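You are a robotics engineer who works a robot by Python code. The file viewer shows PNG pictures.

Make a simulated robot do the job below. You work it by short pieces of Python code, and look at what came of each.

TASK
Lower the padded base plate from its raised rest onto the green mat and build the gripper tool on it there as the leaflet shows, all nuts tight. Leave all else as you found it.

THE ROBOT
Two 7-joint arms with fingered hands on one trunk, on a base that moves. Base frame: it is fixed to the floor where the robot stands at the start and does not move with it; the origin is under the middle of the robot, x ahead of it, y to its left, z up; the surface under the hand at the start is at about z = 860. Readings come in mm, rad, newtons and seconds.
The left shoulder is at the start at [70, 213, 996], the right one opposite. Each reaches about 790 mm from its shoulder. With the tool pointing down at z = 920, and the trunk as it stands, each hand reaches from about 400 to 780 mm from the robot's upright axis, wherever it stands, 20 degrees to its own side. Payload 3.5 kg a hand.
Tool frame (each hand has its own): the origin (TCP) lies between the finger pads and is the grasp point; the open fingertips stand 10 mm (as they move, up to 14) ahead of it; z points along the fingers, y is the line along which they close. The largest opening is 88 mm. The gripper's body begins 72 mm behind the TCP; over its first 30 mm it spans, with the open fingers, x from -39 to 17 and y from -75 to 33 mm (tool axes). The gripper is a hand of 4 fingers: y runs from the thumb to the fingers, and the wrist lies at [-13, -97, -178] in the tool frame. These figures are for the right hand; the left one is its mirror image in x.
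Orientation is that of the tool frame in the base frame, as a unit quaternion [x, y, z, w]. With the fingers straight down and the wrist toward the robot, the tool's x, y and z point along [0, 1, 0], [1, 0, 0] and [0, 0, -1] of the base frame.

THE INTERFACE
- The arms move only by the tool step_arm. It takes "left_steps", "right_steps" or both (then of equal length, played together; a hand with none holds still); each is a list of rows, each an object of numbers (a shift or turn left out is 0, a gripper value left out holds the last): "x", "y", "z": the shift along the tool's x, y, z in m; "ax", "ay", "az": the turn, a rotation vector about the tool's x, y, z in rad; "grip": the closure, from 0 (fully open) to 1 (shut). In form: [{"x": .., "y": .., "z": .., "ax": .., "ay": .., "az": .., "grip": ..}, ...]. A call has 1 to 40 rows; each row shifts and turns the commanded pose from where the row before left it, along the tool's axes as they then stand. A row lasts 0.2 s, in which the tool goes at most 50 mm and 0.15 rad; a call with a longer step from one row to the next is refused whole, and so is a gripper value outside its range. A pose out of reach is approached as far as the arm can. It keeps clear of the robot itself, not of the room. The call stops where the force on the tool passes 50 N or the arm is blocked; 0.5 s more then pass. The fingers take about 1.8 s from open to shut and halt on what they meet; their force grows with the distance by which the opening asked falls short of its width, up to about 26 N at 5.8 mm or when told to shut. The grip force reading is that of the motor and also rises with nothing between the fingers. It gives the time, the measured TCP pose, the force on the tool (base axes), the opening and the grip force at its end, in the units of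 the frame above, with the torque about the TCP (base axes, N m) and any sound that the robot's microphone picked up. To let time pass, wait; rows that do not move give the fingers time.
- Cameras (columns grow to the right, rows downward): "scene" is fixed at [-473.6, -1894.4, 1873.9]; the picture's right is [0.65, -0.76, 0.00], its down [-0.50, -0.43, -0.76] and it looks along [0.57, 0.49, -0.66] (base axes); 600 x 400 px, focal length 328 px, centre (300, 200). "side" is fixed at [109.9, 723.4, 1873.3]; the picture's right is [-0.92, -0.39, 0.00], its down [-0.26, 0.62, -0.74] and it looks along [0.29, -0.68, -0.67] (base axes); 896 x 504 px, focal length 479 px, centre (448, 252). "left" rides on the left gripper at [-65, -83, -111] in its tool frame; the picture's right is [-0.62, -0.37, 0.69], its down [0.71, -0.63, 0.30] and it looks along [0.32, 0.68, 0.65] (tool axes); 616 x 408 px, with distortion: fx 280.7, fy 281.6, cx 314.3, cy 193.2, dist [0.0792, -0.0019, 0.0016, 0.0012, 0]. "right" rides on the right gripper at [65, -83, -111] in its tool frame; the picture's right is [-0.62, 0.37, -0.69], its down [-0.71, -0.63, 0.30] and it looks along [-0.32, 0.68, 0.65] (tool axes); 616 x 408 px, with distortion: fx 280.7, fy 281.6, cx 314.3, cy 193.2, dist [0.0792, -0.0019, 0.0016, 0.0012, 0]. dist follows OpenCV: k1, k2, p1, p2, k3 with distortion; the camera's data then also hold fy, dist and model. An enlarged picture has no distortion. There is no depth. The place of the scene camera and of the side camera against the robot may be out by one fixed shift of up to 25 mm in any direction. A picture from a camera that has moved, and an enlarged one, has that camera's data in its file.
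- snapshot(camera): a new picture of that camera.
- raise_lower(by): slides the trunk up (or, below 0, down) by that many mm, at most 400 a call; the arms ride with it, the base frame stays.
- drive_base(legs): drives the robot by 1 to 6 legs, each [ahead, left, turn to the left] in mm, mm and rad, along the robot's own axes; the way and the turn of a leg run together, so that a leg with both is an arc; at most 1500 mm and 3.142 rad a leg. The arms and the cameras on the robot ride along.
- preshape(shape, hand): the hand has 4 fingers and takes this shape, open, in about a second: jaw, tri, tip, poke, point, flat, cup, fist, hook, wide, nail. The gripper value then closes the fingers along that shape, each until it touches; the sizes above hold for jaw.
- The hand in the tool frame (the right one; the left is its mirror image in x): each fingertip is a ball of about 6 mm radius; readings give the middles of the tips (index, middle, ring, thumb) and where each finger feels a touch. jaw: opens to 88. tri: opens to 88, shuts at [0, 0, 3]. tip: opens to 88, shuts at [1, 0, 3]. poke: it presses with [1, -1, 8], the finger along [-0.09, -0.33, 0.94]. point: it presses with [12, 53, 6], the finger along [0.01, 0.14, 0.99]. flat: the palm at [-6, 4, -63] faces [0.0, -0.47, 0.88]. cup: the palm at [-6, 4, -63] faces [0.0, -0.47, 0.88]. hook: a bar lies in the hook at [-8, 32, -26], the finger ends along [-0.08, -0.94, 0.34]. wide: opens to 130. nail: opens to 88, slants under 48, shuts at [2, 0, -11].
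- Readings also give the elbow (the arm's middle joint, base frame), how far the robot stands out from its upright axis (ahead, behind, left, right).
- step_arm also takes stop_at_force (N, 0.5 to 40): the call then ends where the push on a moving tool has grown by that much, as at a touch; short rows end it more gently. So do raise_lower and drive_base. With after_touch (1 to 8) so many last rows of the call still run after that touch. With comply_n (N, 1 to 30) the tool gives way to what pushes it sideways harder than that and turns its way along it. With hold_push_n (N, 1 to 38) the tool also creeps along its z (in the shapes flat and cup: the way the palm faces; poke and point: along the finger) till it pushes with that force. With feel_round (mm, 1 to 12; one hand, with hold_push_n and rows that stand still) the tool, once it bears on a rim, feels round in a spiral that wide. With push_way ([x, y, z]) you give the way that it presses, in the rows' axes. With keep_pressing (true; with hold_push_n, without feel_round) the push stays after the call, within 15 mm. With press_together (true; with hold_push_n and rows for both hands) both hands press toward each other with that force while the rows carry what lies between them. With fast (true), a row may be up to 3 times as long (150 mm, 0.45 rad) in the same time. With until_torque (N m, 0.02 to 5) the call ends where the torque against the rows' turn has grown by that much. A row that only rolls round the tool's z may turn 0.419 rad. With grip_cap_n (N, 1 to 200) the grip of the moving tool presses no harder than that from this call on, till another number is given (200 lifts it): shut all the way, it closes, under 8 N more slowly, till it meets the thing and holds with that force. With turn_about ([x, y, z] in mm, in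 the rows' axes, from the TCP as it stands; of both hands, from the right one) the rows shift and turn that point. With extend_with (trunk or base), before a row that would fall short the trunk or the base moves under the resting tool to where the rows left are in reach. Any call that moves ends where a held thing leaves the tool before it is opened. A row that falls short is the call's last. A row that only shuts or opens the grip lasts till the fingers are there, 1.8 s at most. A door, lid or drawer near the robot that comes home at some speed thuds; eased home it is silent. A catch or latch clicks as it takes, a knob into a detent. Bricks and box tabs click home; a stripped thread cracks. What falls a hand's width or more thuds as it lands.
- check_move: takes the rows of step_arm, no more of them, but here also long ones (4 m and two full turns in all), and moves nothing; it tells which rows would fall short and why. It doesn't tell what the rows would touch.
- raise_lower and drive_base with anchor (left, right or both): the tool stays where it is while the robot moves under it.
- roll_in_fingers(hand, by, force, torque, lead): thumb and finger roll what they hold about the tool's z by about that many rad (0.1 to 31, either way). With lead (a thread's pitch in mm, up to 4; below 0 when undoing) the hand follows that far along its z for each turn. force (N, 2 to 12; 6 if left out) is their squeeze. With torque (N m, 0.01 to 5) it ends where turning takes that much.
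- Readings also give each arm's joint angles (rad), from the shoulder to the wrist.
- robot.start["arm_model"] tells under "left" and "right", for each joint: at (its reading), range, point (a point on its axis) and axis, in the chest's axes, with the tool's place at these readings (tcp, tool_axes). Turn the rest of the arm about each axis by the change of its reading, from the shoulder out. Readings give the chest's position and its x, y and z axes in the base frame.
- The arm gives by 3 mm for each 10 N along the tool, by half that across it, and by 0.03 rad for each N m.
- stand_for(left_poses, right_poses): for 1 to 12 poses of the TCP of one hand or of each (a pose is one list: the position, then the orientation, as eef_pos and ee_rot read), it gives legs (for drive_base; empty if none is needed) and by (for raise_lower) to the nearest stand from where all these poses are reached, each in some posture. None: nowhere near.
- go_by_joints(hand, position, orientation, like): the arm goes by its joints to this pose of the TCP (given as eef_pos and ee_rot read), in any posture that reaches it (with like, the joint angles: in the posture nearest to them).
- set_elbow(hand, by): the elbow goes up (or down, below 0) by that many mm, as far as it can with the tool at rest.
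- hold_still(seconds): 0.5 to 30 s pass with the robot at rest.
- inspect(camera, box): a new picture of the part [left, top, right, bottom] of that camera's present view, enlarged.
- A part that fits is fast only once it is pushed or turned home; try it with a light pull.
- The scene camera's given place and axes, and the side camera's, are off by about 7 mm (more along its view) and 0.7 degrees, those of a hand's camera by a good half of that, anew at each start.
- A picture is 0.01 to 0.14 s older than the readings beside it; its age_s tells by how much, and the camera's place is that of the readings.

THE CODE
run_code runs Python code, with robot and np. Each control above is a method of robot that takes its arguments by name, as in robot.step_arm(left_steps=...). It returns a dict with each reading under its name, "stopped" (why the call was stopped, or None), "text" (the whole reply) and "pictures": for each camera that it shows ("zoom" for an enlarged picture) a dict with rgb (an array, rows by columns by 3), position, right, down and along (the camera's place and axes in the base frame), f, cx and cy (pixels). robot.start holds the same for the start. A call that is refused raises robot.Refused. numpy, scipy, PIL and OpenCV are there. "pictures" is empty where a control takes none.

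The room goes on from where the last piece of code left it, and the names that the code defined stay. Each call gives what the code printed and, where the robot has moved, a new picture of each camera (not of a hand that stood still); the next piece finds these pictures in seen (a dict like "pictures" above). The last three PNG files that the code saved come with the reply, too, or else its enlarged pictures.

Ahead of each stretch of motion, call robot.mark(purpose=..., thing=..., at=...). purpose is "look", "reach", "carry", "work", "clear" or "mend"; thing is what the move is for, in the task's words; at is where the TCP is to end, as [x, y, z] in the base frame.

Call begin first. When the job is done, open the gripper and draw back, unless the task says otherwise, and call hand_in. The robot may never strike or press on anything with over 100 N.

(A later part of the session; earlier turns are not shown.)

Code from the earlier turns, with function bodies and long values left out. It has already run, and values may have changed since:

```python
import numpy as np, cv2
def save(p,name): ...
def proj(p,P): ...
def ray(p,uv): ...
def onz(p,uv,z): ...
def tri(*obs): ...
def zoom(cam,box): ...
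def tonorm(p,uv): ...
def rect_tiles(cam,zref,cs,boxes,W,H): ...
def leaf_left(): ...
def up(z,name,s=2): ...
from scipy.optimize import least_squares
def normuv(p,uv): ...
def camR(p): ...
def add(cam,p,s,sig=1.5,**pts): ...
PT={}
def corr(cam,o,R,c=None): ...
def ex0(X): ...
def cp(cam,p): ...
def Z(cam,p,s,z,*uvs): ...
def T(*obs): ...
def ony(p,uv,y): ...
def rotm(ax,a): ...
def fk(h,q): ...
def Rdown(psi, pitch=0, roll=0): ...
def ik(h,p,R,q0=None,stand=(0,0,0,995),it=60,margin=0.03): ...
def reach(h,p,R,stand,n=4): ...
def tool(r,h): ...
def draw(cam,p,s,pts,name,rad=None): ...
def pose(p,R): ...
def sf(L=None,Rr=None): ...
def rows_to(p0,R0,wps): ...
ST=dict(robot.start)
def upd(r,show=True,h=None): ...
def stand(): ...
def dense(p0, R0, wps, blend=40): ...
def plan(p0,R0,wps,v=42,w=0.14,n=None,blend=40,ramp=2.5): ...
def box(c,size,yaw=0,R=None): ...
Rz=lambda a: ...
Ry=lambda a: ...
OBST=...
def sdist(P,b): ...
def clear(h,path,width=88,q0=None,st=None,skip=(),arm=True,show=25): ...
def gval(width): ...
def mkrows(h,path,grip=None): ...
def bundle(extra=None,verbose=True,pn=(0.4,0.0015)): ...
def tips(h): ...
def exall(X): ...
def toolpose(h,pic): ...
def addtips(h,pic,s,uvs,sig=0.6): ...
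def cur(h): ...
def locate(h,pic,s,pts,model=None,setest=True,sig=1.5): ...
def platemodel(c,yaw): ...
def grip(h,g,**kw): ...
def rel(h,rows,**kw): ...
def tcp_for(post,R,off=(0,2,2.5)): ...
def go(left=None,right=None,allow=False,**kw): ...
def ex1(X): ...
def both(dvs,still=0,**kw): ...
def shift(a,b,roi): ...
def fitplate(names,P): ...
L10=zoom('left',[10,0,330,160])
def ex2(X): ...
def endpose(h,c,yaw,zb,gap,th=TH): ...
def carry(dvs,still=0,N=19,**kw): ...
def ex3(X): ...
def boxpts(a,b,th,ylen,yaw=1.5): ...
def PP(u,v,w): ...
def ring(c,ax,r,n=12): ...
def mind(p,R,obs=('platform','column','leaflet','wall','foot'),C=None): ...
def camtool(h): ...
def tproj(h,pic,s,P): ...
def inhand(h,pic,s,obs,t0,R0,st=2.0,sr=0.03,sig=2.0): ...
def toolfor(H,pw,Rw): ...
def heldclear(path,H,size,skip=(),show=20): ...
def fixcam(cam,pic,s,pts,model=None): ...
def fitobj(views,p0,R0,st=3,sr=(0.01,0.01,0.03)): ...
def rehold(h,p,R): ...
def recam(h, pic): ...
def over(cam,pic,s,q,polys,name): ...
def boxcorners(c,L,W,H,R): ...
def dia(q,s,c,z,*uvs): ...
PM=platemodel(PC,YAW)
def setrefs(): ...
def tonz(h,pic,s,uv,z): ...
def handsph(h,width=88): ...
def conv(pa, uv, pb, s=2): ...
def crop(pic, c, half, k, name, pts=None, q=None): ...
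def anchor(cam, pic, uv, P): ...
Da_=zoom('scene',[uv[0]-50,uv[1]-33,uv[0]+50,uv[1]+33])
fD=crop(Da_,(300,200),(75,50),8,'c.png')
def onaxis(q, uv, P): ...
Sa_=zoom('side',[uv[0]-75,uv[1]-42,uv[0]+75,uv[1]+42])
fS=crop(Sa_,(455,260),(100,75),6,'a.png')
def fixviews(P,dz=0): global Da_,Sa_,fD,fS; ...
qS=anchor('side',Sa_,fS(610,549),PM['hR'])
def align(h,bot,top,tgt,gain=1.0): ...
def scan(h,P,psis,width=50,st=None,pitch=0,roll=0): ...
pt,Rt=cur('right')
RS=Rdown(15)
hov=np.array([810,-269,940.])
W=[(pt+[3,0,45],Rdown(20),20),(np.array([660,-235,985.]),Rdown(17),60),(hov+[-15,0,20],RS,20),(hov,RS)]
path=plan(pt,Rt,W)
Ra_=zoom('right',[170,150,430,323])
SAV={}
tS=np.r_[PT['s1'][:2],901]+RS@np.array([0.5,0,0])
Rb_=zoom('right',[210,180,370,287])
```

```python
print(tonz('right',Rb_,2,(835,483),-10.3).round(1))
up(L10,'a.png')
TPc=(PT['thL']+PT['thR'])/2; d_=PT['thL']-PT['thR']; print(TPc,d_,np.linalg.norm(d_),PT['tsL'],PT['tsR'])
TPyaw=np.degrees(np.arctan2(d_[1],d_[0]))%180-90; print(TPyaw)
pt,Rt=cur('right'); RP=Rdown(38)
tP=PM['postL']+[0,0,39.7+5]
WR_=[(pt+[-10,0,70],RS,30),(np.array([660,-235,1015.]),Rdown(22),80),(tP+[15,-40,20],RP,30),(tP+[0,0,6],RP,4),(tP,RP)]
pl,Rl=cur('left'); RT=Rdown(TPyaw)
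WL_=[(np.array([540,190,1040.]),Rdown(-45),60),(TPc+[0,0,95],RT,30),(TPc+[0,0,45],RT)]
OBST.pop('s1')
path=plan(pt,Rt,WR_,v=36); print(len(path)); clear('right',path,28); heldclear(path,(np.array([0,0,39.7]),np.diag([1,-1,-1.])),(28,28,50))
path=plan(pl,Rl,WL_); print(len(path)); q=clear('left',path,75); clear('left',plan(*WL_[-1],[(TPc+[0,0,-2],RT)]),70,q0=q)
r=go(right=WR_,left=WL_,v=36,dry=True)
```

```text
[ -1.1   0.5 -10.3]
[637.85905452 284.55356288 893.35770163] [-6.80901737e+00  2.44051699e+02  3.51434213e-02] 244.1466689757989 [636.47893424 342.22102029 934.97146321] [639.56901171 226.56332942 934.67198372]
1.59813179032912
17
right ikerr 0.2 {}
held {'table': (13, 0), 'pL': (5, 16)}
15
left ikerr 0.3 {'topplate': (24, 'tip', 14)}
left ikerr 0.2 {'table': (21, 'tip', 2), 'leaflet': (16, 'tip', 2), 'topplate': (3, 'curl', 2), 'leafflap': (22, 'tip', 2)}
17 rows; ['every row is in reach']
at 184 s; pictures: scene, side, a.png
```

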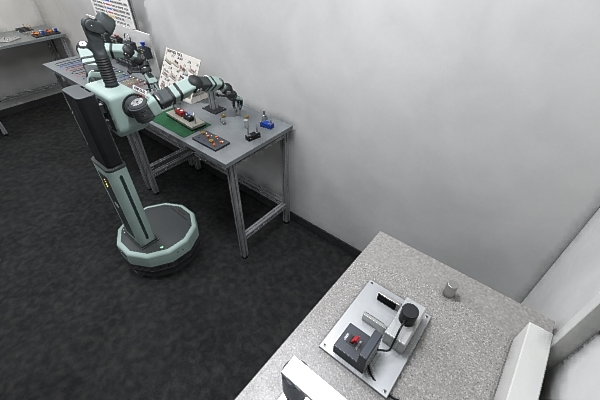

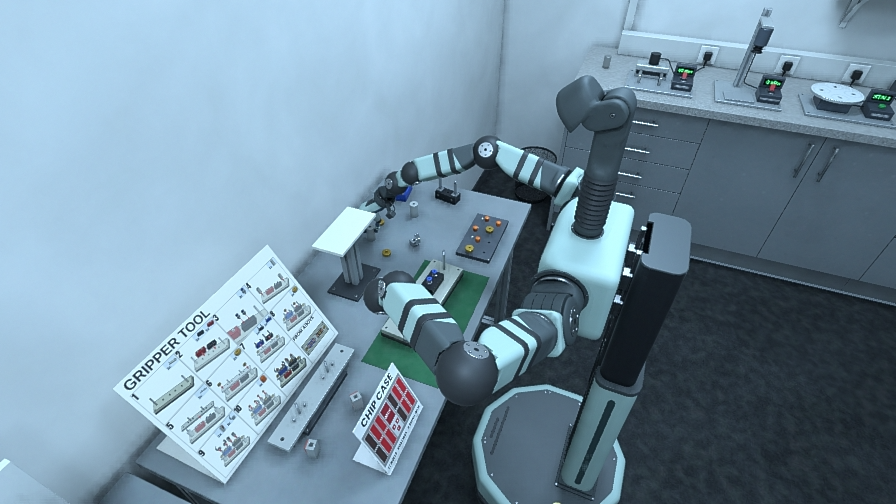

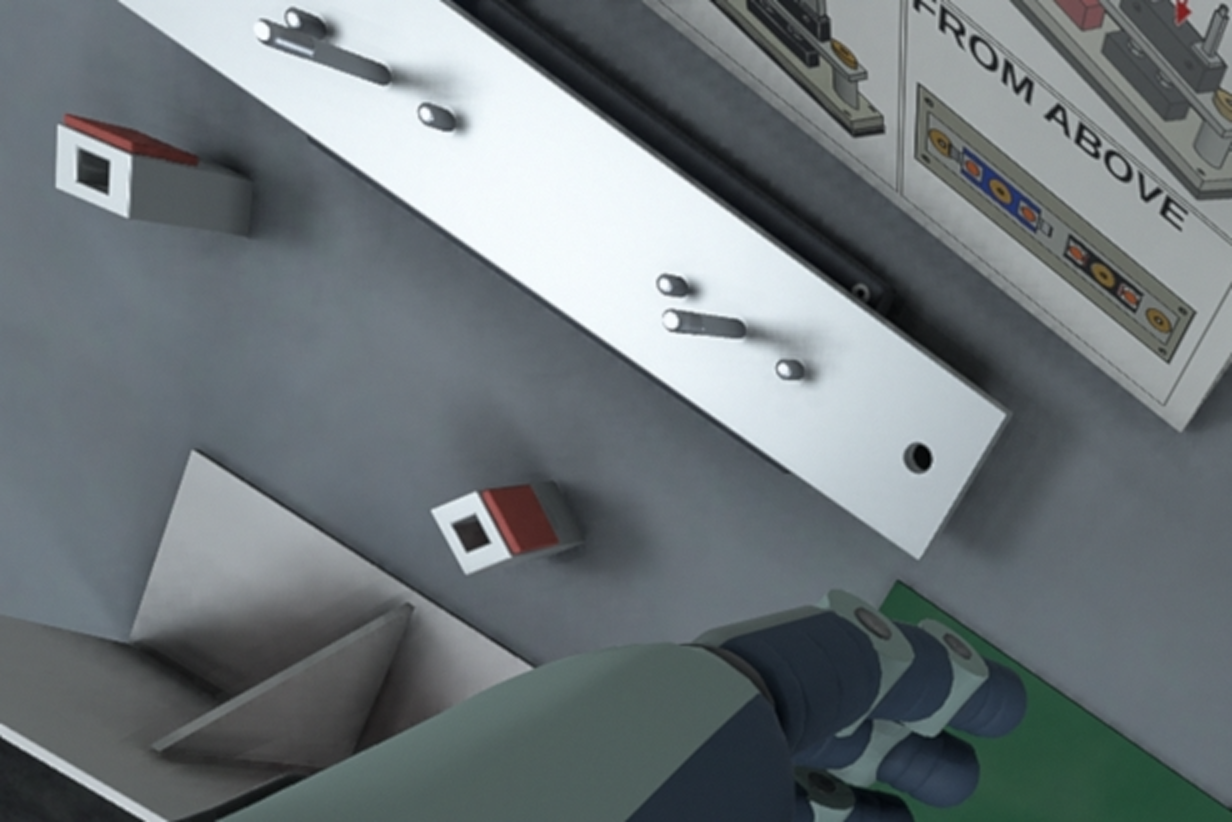

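```python
tP=PM['postL']+[0,0,39.7+5]-RP@np.array([-1.1,0.5,0])
WR_=[(pt+[-10,0,70],RS,30),(np.array([660,-235,1015.]),Rdown(22),80),(tP+[15,-40,20],RP,30),(tP+[0,0,6],RP,4),(tP,RP)]
robot.mark(purpose='carry',thing='first spacer',at=[float(x) for x in tP-[0,0,78]])
r=go(right=WR_,left=WL_,v=36,gl=gval(72))
print(ST['right_fingertips'])
fixviews(PM['postL'],12)
Rb_=zoom('right',[190,170,380,297]); up(Rb_,'a.png')
```

```text
t=188.3 stopped=None
  left p=[639.3 284.2 939. ] psi=1.5 zdir=[ 0.003  0.    -1.   ] F=[0.0, -0.3, -0.5] M=[0.03, 0.03, 0.01] w=73.2 gf=0.0
  right p=[ 535.3   40.4 1009. ] psi=37.4 zdir=[ 0.002 -0.001 -1.   ] F=[0.5, 1.1, -0.5] M=[0.01, 0.0, -0.01] w=20.5 gf=10.2
  > right_touch: [[6.0, 13.2, 2.4], [-4.7, 10.2, 2.8], -, [1.0, -13.4, 1.9]]
  > left joints allow a turn about the tool's z of: [1.92, -1.92]
  > right joints allow a turn about the tool's z of: [0.175, -1.92]
[[7.5, 16.0, 3.2], [-7.2, 13.8, 3.7], [-21.2, -3.8, -55.4], [1.0, -16.6, 1.7]]
at 188 s; pictures: scene, right, left, side, s.png, d.png, a.png
```

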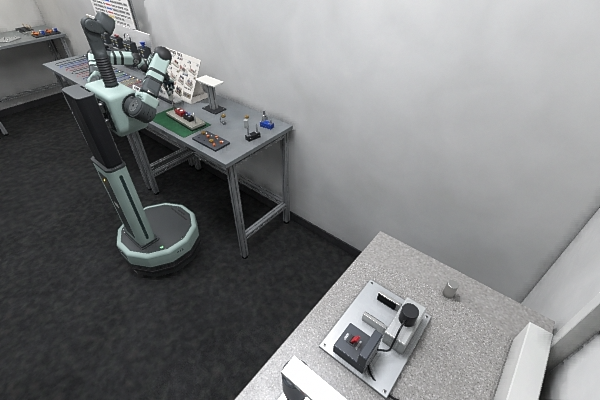

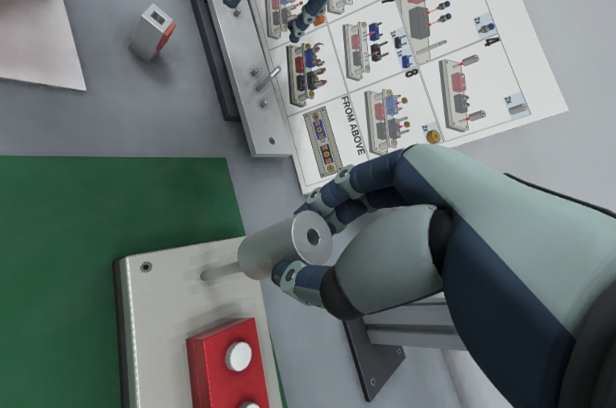

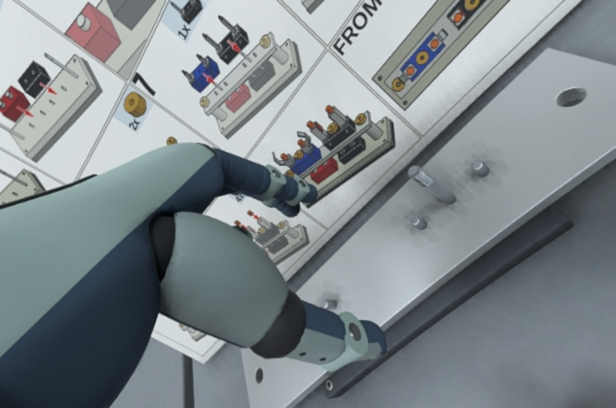

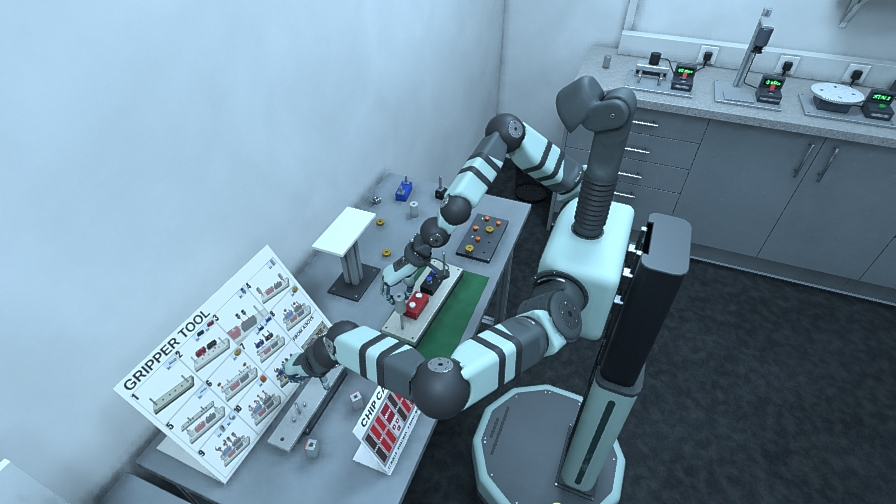

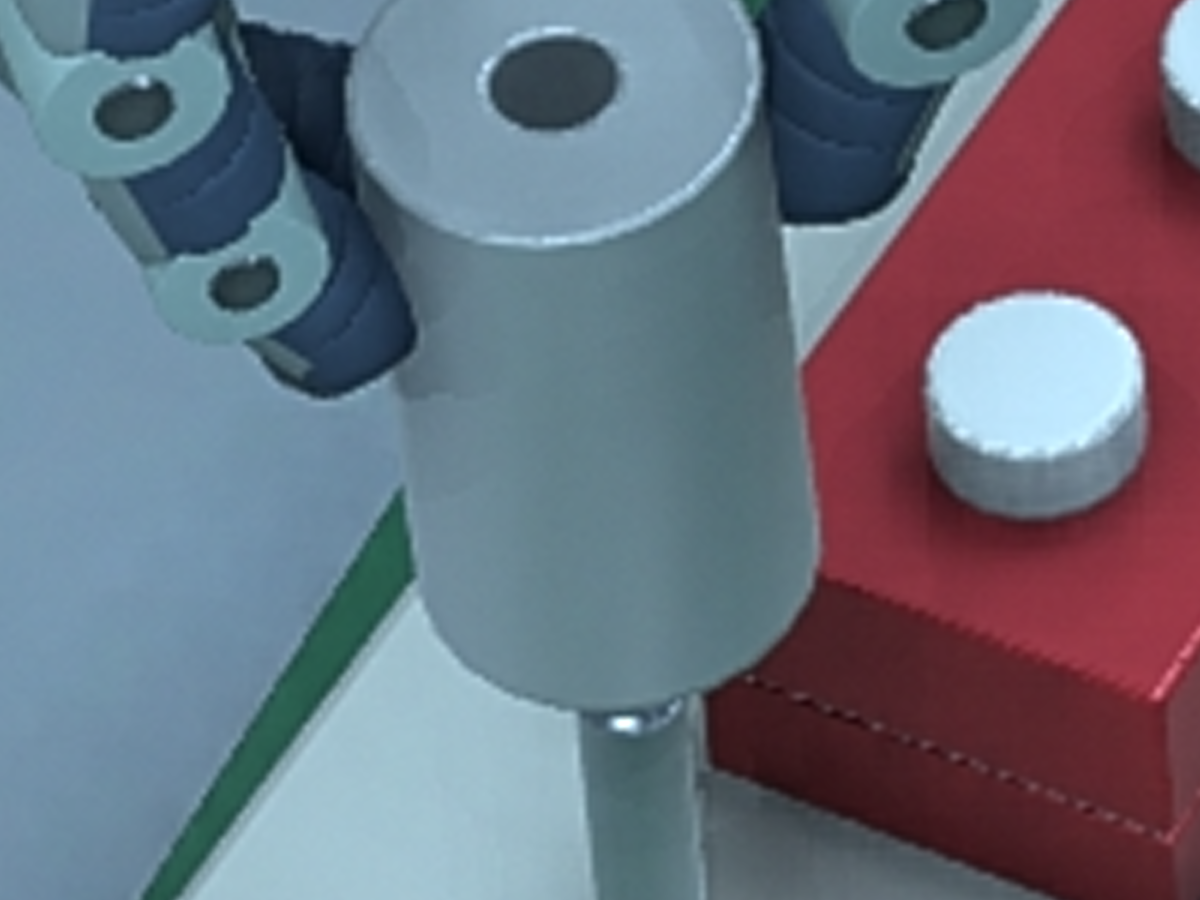

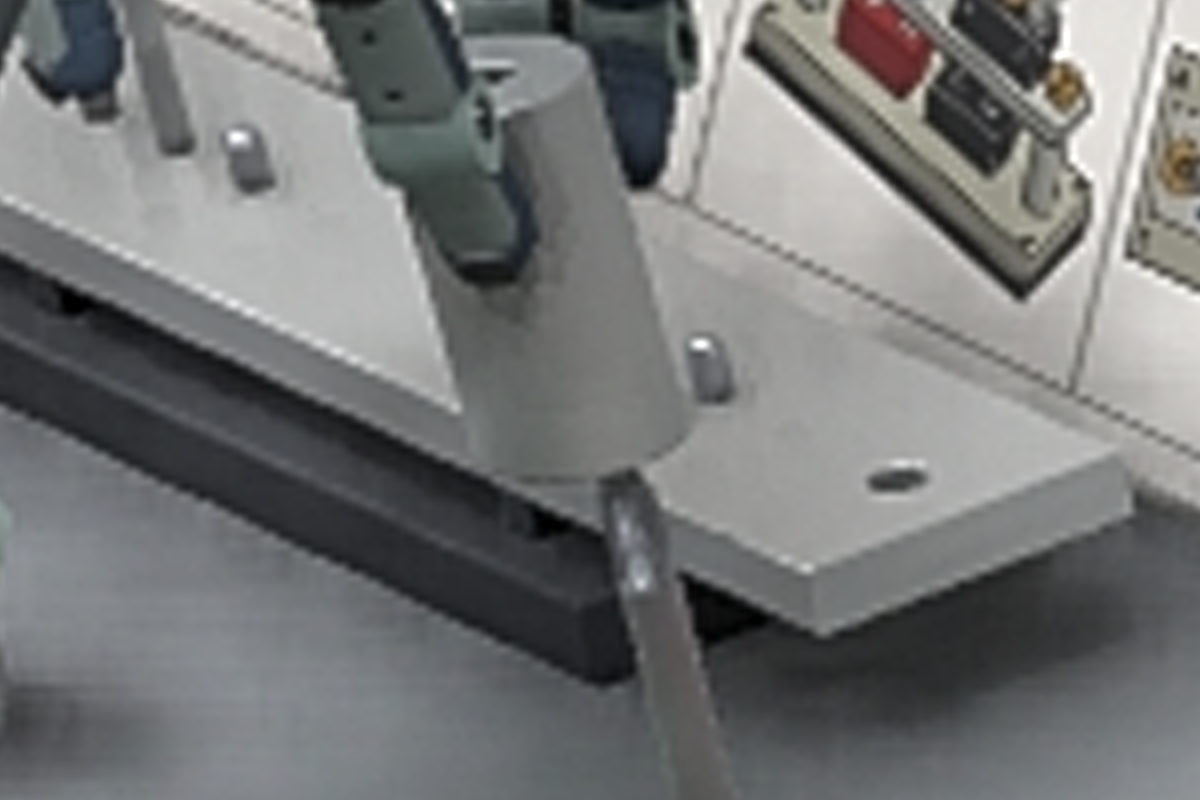

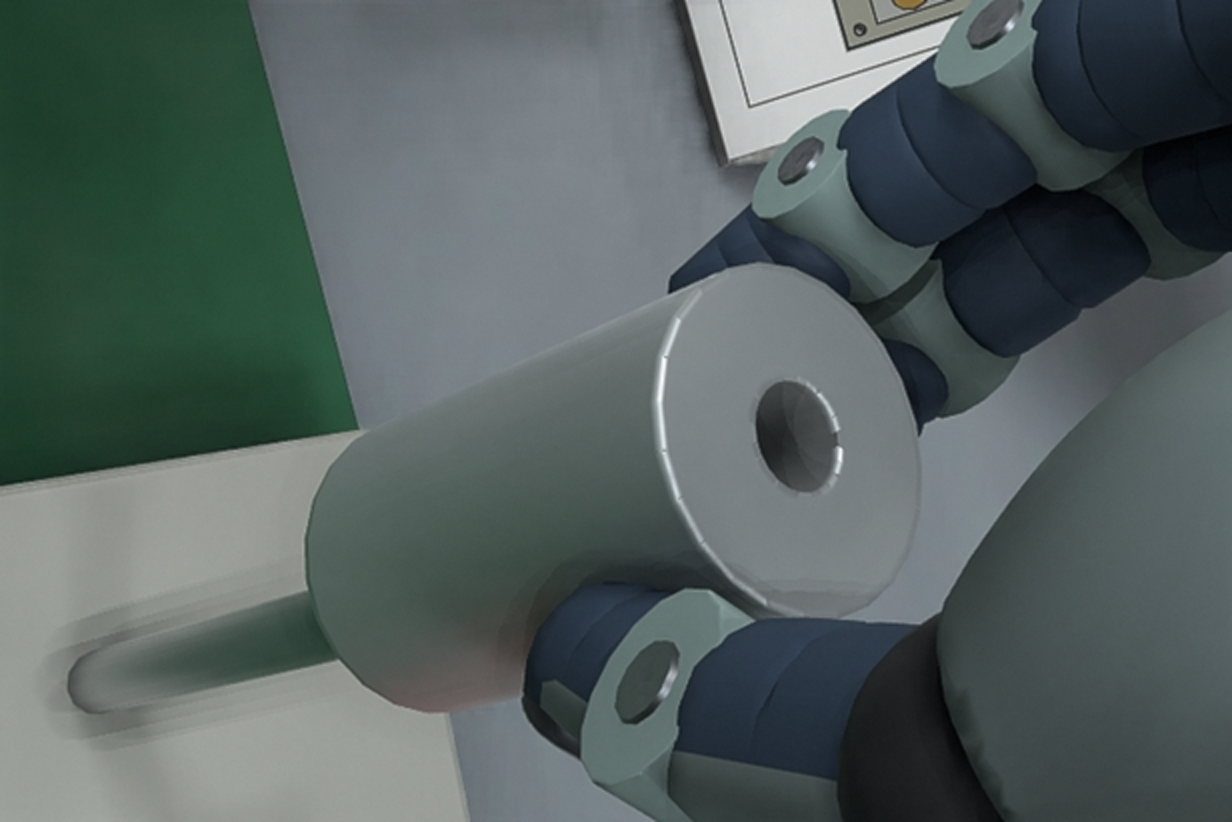

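```python
def cylfit(views,b0,L,r,ref=None,rr=4.0,a0=(0,0,1),sa=0.1,sb=5):
    """views: list of (q, pixfun, dict(side=[],rim0=[],rim1=[],top=uv,ref=[],refpt=[(P,uv)]), sigma_mm, camshift_mm)"""
    n=len(views); b0=np.array(b0,float)
    def res(x,verbose=False):
        b=b0+x[:3]; a=np.array([a0[0]+x[3],a0[1]+x[4],1.]); a/=np.linalg.norm(a); out=[]
        for i,(q,f,ob,sg,cs) in enumerate(views):
            sh=x[5+3*i:8+3*i]; o_=[]
            def R_(uv):
                o,d=ray(q,np.array(f(*uv),float)); return o+sh,d/np.linalg.norm(d)
            def dl(uv,P,a):
                o,d=R_(uv); m=np.cross(d,a); return abs((P-o)@m)/np.linalg.norm(m)
            for uv in ob.get('side',[]): o_.append(dl(uv,b,a)-r)
            for uv in ob.get('ref',[]): o_.append(dl(uv,np.array(ref),np.array([0,0,1.]))-rr)
            for key,s_ in (('rim0',0),('rim1',L)):
                for uv in ob.get(key,[]):
                    o,d=R_(uv); c=b+a*s_; X=o+d*((c-o)@a)/(d@a); e=X-c; u=e/np.linalg.norm(e); t=np.cross(a,u); m=np.cross(d,t); m/=np.linalg.norm(m)
                    o_.append((np.linalg.norm(e)-r)*abs(m@u))
            for P,uv in ([(b+a*L,ob['top'])] if 'top' in ob else [])+[(b+a*s_,uv) for s_,uv in ob.get('ax',[])]+ob.get('refpt',[]):
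                o,d=R_(uv); e=(P-o)-d*((P-o)@d); o_+=[e@q['right'],e@q['down']]
            if verbose: print('   view',i,np.round(o_,2),'shift',sh.round(2))
            out+=list(np.array(o_)/sg)+list(sh/cs)
        return np.r_[out,x[:3]/sb,x[3:5]/sa]
    so=least_squares(res,np.zeros(5+3*n),x_scale=[1,1,1,.02,.02]+[1]*(3*n)); x=so.x; res(x,True)
    b=b0+x[:3]; a=np.array([a0[0]+x[3],a0[1]+x[4],1.]); a/=np.linalg.norm(a)
    sd=np.sqrt(np.diag(np.linalg.inv(so.jac.T@so.jac)))[:5]
    print('bottom',b.round(2),'tilt deg',np.degrees(a[:2]).round(2),'sd',sd[:3].round(2),np.degrees(sd[3:]).round(2), 'off',(b-ref).round(2) if ref is not None else '')
    return b,b+a*L
h2f=lambda u,v:(u/2,v/2)
b,t=cylfit([(cp('side',Sa_),fS,dict(side=[(405,450),(413,550),(790,280),(817,520)],top=(554,80),rim0=[(470,668),(600,710),(720,686),(790,625)],ref=[(583,740),(595,890),(699,720),(707,890)]),0.2,0.7),
 (cp('scene',Da_),fD,dict(side=[(425,270),(462,430),(612,125),(690,410)],rim0=[(660,457)],rim1=[(530,110),(520,36)],ref=[(632,640),(672,790),(683,620),(732,790)]),0.4,1.0),
 (recam('right',Rb_),h2f,dict(side=[(400,412),(620,314),(470,709),(520,702)],top=(797,436),rim0=[(306,550),(335,655),(385,698),(330,468)],ref=[(150,637),(300,593),(130,709),(320,665)]),0.2,1.5)],
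 PM['postL']+[0,0,5],50,13.9,ref=PM['postL'])
```

```text
view 0 [-0.36  0.1  -0.   -0.16 -0.12  0.16  0.32 -0.31 -0.01 -0.06  0.2  -0.02
  0.13  0.07] shift [0.24 0.13 0.03]
   view 1 [-0.35  0.68  0.41  0.39 -0.18 -0.27 -0.79 -0.17 -0.46  0.53  0.09] shift [ 0.53 -0.37 -0.13]
   view 2 [ 0.3   0.23 -0.01  0.43 -0.31 -0.11 -0.12 -0.2  -0.16  0.05 -0.09 -0.08
  0.16 -0.01] shift [1.25 1.71 0.08]
bottom [533.64  42.29 970.32] tilt deg [0.05 2.03] sd [0.16 0.13 0.69] [0.26 0.2 ] off [-2.09  3.33  5.92]
at 188 s; pictures: none, as the robot has not moved
```

```python
p1,R1=align('right',b,t,PM['postL']+[0,0,2.5])
r=go(right=[(p1,R1,1),(p1-[0,0,12],R1)],v=3,w=0.03,stop_at_force=4,allow=True)
if not r['stopped']:
    r=go(right=[(p1-[0,0,77.5],R1)],v=5,stop_at_force=5,allow=True)
print(ST['right_fingertips'])
fixviews(PM['postL'],-45)
Rb_=zoom('right',[190,170,380,297]); up(Rb_,'a.png')
```

```text
t=190.1 stopped=None
  right p=[538.7  36.6 992.9] psi=37.5 zdir=[ 0.001  0.038 -0.999] F=[-0.5, 0.1, -0.5] M=[-0.02, -0.01, 0.02] w=20.5 gf=10.5
  > right_touch: [[5.7, 12.7, 2.6], [-5.3, 9.9, 3.2], -, [0.5, -13.1, 2.4]]
  > right joints allow a turn about the tool's z of: [0.175, -1.92]
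t=193.6 stopped=None
  right p=[538.   37.2 928.4] psi=37.5 zdir=[ 0.002  0.039 -0.999] F=[-0.7, -0.5, 2.3] M=[-0.01, 0.03, -0.02] w=19.8 gf=10.2
  > right_touch: [[7.5, 12.2, 3.0], [-5.7, 9.2, 3.2], -, [1.1, -13.0, 1.6]]
  > right joints allow a turn about the tool's z of: [0.175, -1.92]
[[8.2, 15.1, 2.9], [-7.6, 13.3, 2.4], [-21.2, -3.8, -55.4], [-0.4, -17.1, 2.4]]
at 194 s; pictures: scene, right, side, s.png, d.png, a.png
```

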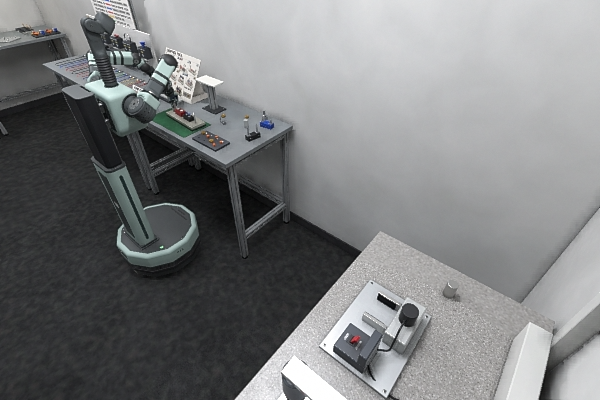

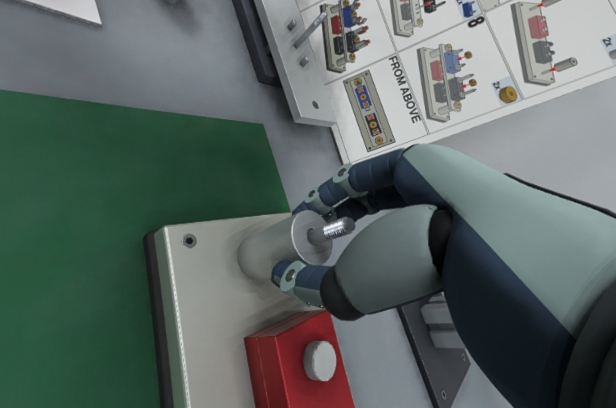

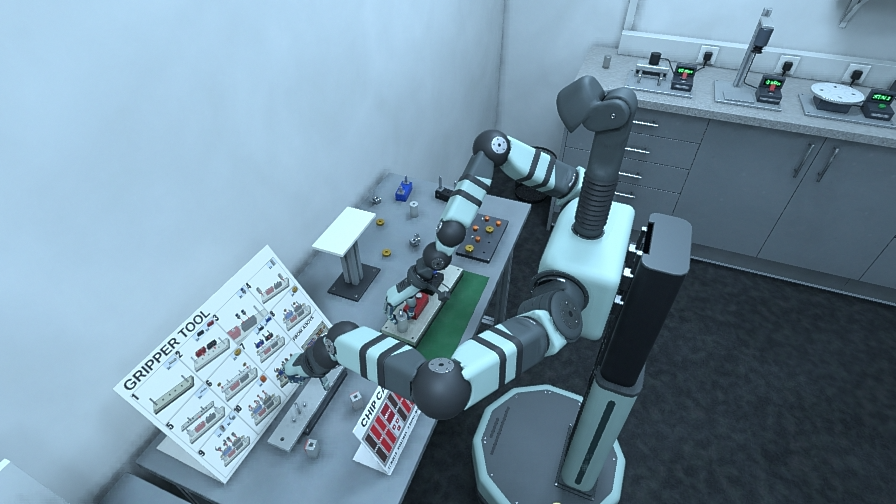

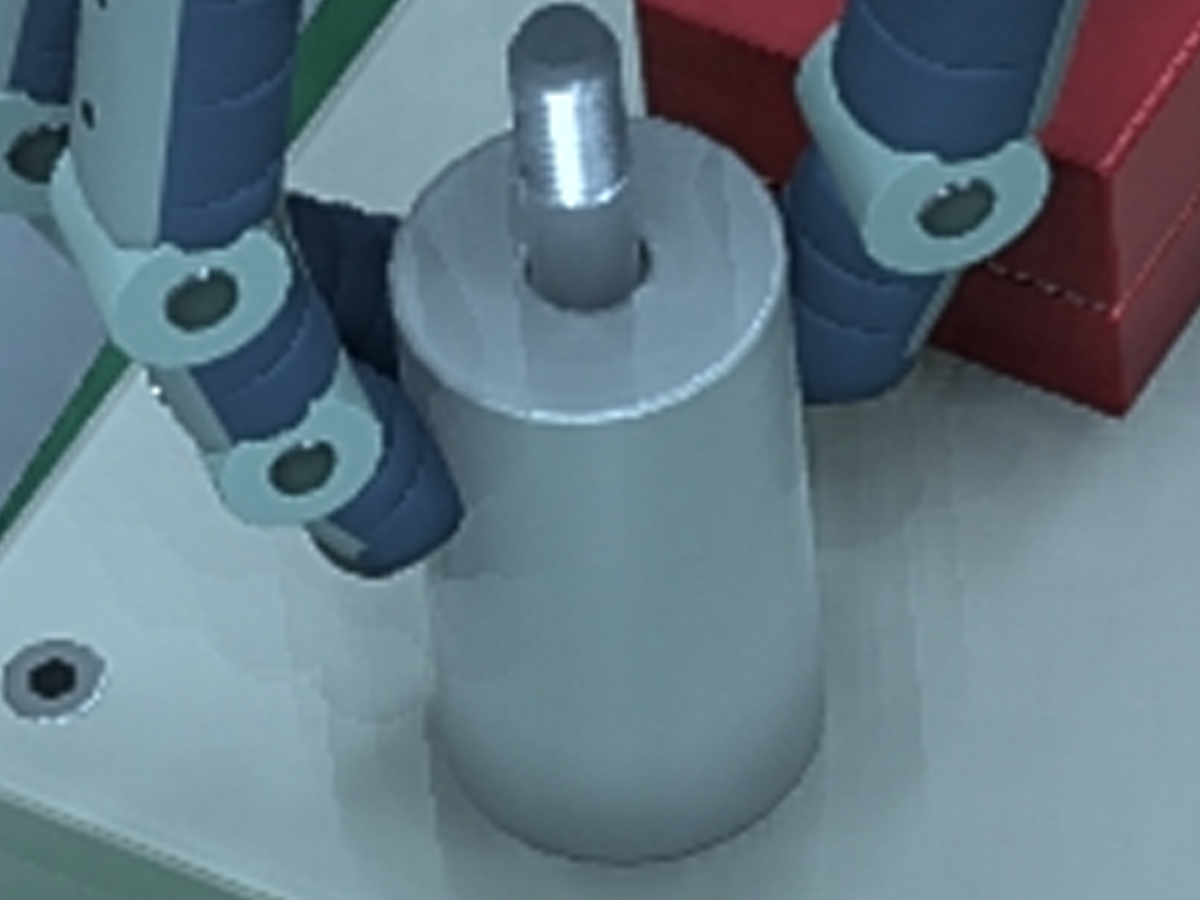

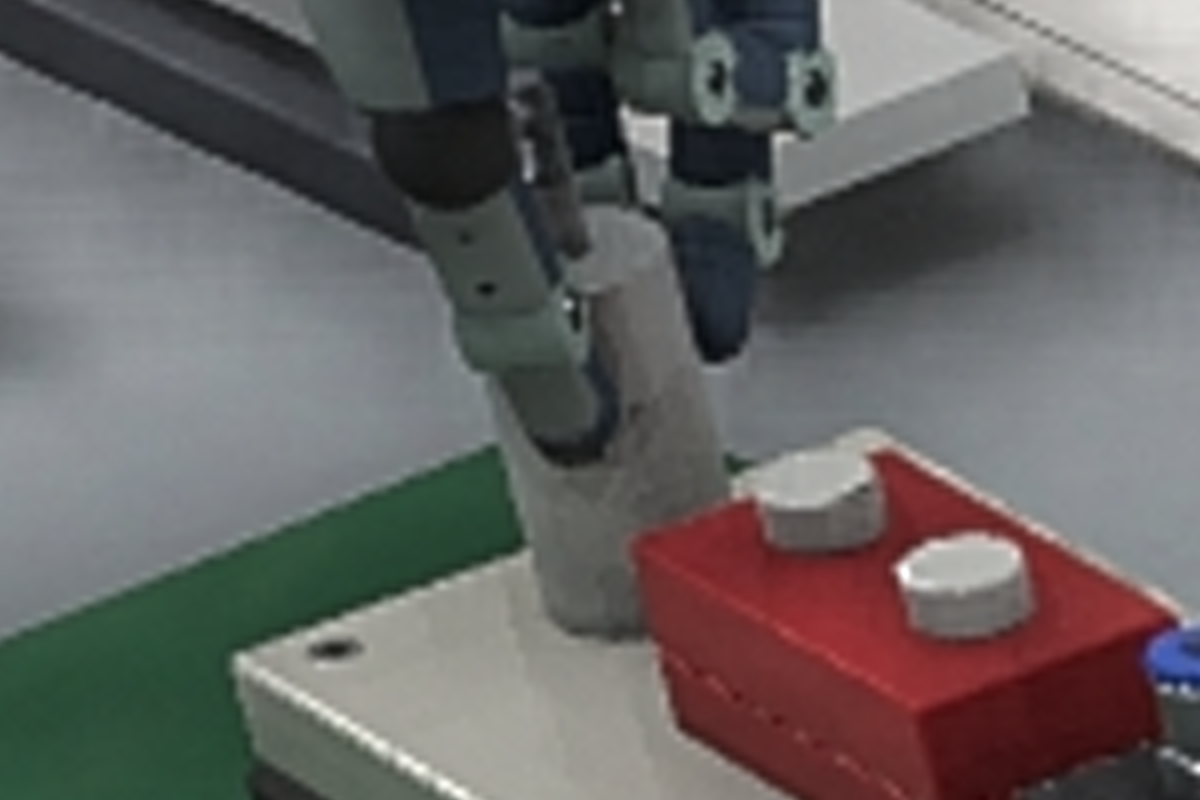

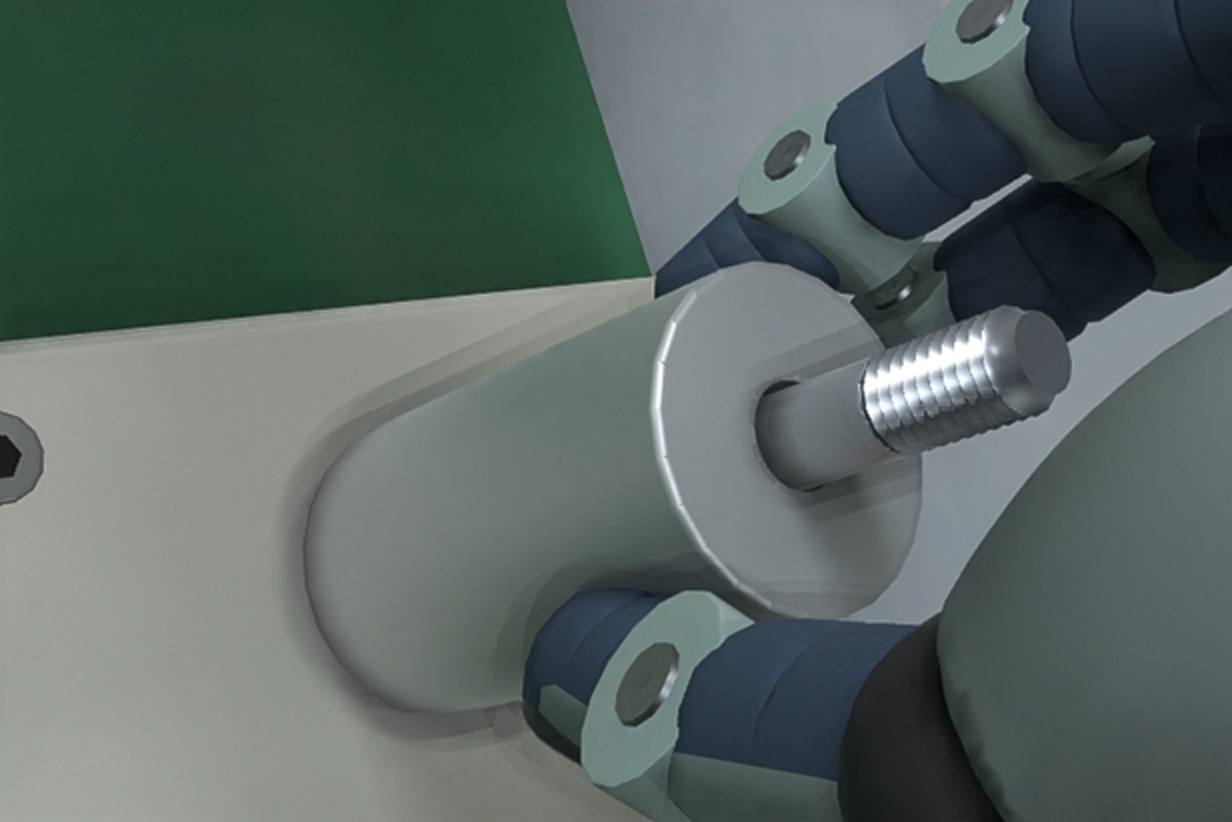

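```python
OBST['spL']=box(np.r_[PM['postL'][:2],915.7],(28,28,50))
pt,Rt=cur('right')
RS=Rdown(15); hov=np.r_[PT['s2'][:2],940.]
W=[(pt+[0,0,68],Rdown(36),15),(np.array([620,-220,1005.]),Rdown(24),80),(hov+[-10,15,28],RS,20),(hov,RS)]
path=plan(pt,Rt,W); clear('right',path,46)
robot.mark(purpose='clear',thing='first spacer',at=[float(x) for x in W[0][0]])
grip('right',gval(46))
robot.mark(purpose='reach',thing='second spacer',at=[float(x) for x in hov-[0,0,39]])
r=go(right=W)
Ra_=zoom('right',[170,150,430,323]); up(Ra_,'a.png')
print(PT['s2'],proj(recam('right',Ra_),PT['s2'])*2)
```

```text
right ikerr 0.0 {'pL': (15, 'tip', 0), 's2': (23, 'tip', 15), 'red': (17, 'tip', 0), 'spL': (2, 'tip', 0)}
t=195.3 stopped=None
  right p=[538.5  36.2 925.4] psi=37.5 zdir=[ 0.001  0.038 -0.999] F=[-0.3, 0.1, 0.1] M=[-0.04, -0.03, 0.0] w=45.6 gf=0.1
  > left_mean force: [-0.05, 0.07, 0.26]
  > right_mean force: [-0.12, -0.19, 1.08]
  > right joints allow a turn about the tool's z of: [0.175, -1.92]
  tips [[7.1, 29.0, 3.0], [-7.3, 29.3, 3.2], [-21.0, -5.4, -46.2], [0.5, -30.6, 2.8]]
t=199.0 stopped=None
  right p=[ 734.3 -433.9  939. ] psi=14.5 zdir=[ 0.001  0.002 -1.   ] F=[-0.4, 0.8, 0.7] M=[-0.02, -0.03, 0.03] w=45.7 gf=0.0
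  > right joints allow a turn about the tool's z of: [1.571, -1.047]
[ 734.5778949  -432.28907365  911.20035893] [475.45043364 500.58314923]
at 199 s; pictures: scene, right, side, a.png
```

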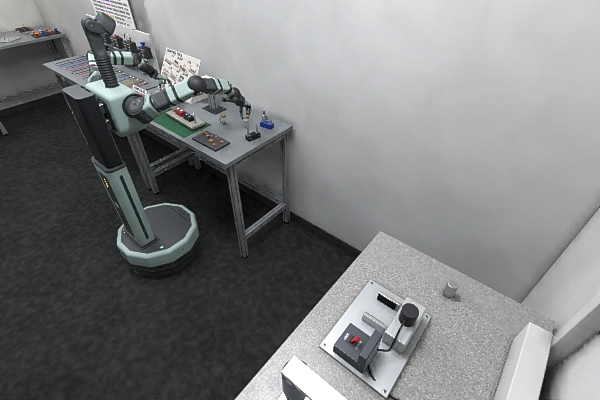

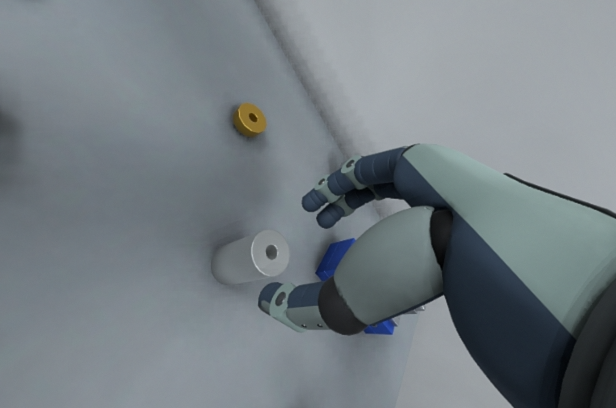

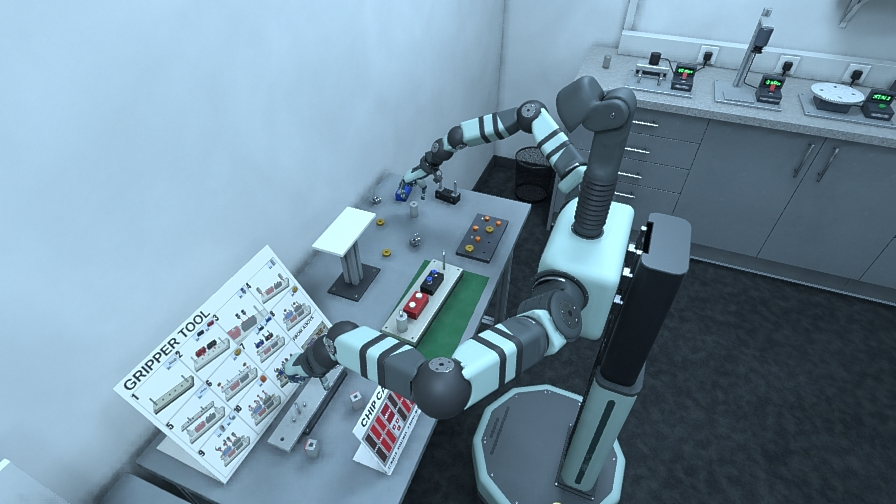

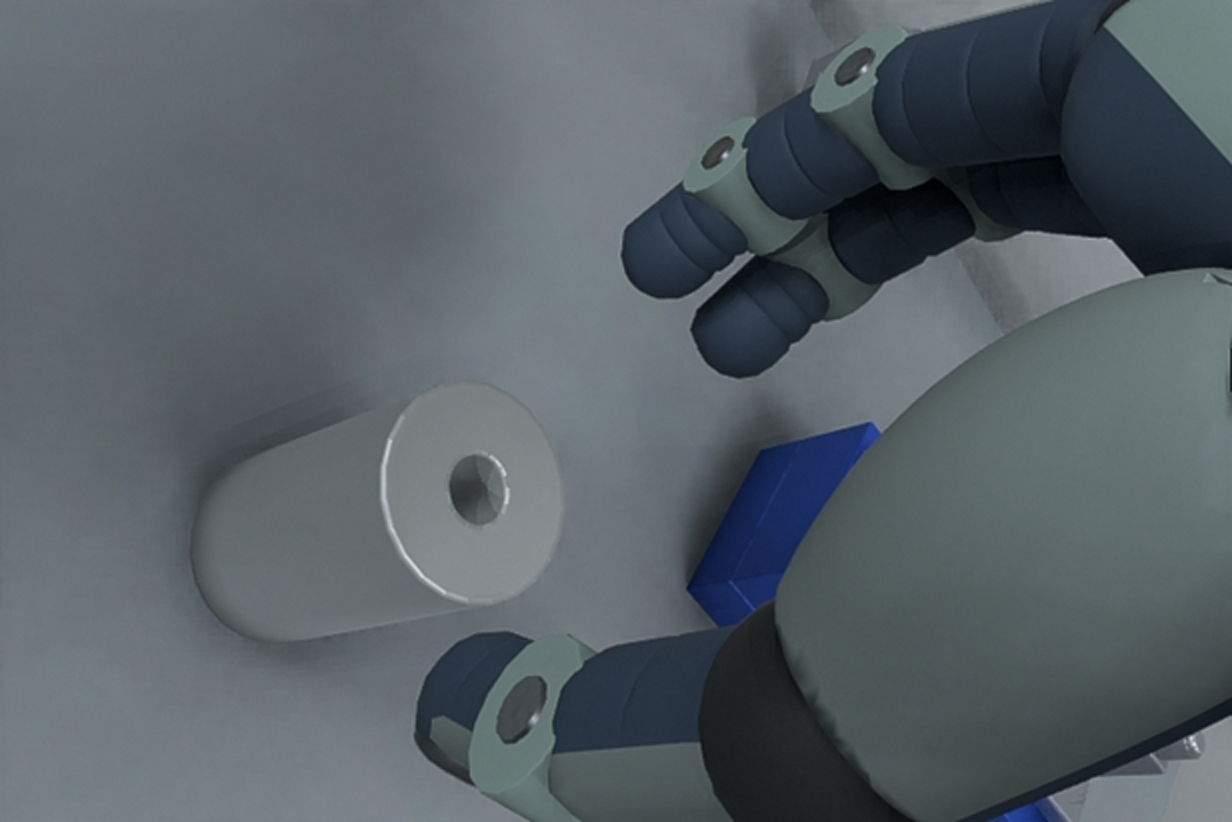

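```python
qq=locate('right',Ra_,2,{'s2':(479,489)})
tS=np.r_[PT['s2'][:2],901]+RS@np.array([0.0,0,0])
r=go(right=[(tS+[0,0,20],RS,5),(tS,RS)],v=14)
grip('right',1.0,grip_cap_n=10)
assert ST['right_grip_width']>15
OBST.pop('s2')
pt,Rt=cur('right'); RP=Rdown(28)
tP=PM['postR']+[0,0,39.7+5]
WR_=[(pt+[-5,5,70],RS,30),(tP+[35,-35,16],RP,30),(tP+[0,0,6],RP,4),(tP,RP)]
path=plan(pt,Rt,WR_,v=34); clear('right',path,28); heldclear(path,(np.array([0,0,39.7]),np.diag([1,-1,-1.])),(28,28,50))
robot.mark(purpose='carry',thing='second spacer',at=[float(x) for x in tP-[0,0,78]])
r=go(right=WR_,v=34)
print(ST['right_fingertips'])
fixviews(PM['postR'],12)
Rb_=zoom('right',[190,170,380,297]); up(Rb_,'a.png')
```

```text
right shift [ 0.2 -0.4  0.2] [-0. -0. -0.] res 0.0 tool [ 733.  -433.1  940.2] reading [734.3, -433.9, 939.0]
t=200.3 stopped=None
  right p=[ 734.4 -431.4  898.1] psi=15.1 zdir=[-0.002  0.001 -1.   ] F=[-0.7, 0.2, 0.6] M=[0.02, 0.01, 0.01] w=45.7 gf=0.1
  > right joints allow a turn about the tool's z of: [1.571, -1.047]
t=202.2 stopped=None
  right p=[ 734.5 -431.4  898.3] psi=15.1 zdir=[-0.     0.003 -1.   ] F=[-0.2, 0.6, 0.3] M=[-0.02, 0.0, 0.0] w=22.7 gf=9.6
  > left_mean force: [0.28, -0.19, -0.1]
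  > right_mean force: [-0.01, 0.04, -0.06]
  > right_touch: [[5.4, 11.0, 2.4], [-6.6, 12.4, 3.2], -, [-0.8, -12.5, 2.6]]
  > right joints allow a turn about the tool's z of: [1.571, -1.047]
  tips [[7.1, 15.6, 3.1], [-6.9, 15.5, 3.2], [-21.0, -6.1, -49.6], [-0.1, -17.1, 2.3]]
right ikerr 0.2 {}
held {'table': (12, 0), 'pR': (5, 13)}
t=205.5 stopped=None
  right p=[ 525.7 -204.3 1006.1] psi=27.9 zdir=[-0.005 -0.001 -1.   ] F=[0.3, 0.4, -0.4] M=[0.02, -0.01, -0.03] w=21.1 gf=10.7
  > right_touch: [[4.7, 11.2, 3.2], [-5.9, 12.5, 3.8], -, [-1.7, -12.5, 2.1]]
  > right joints allow a turn about the tool's z of: [1.92, -2.967]
[[6.8, 13.9, 3.0], [-6.9, 15.5, 3.2], [-21.7, -4.3, -55.3], [-0.1, -17.1, 2.3]]
at 206 s; pictures: scene, right, side, s.png, d.png, a.png
```

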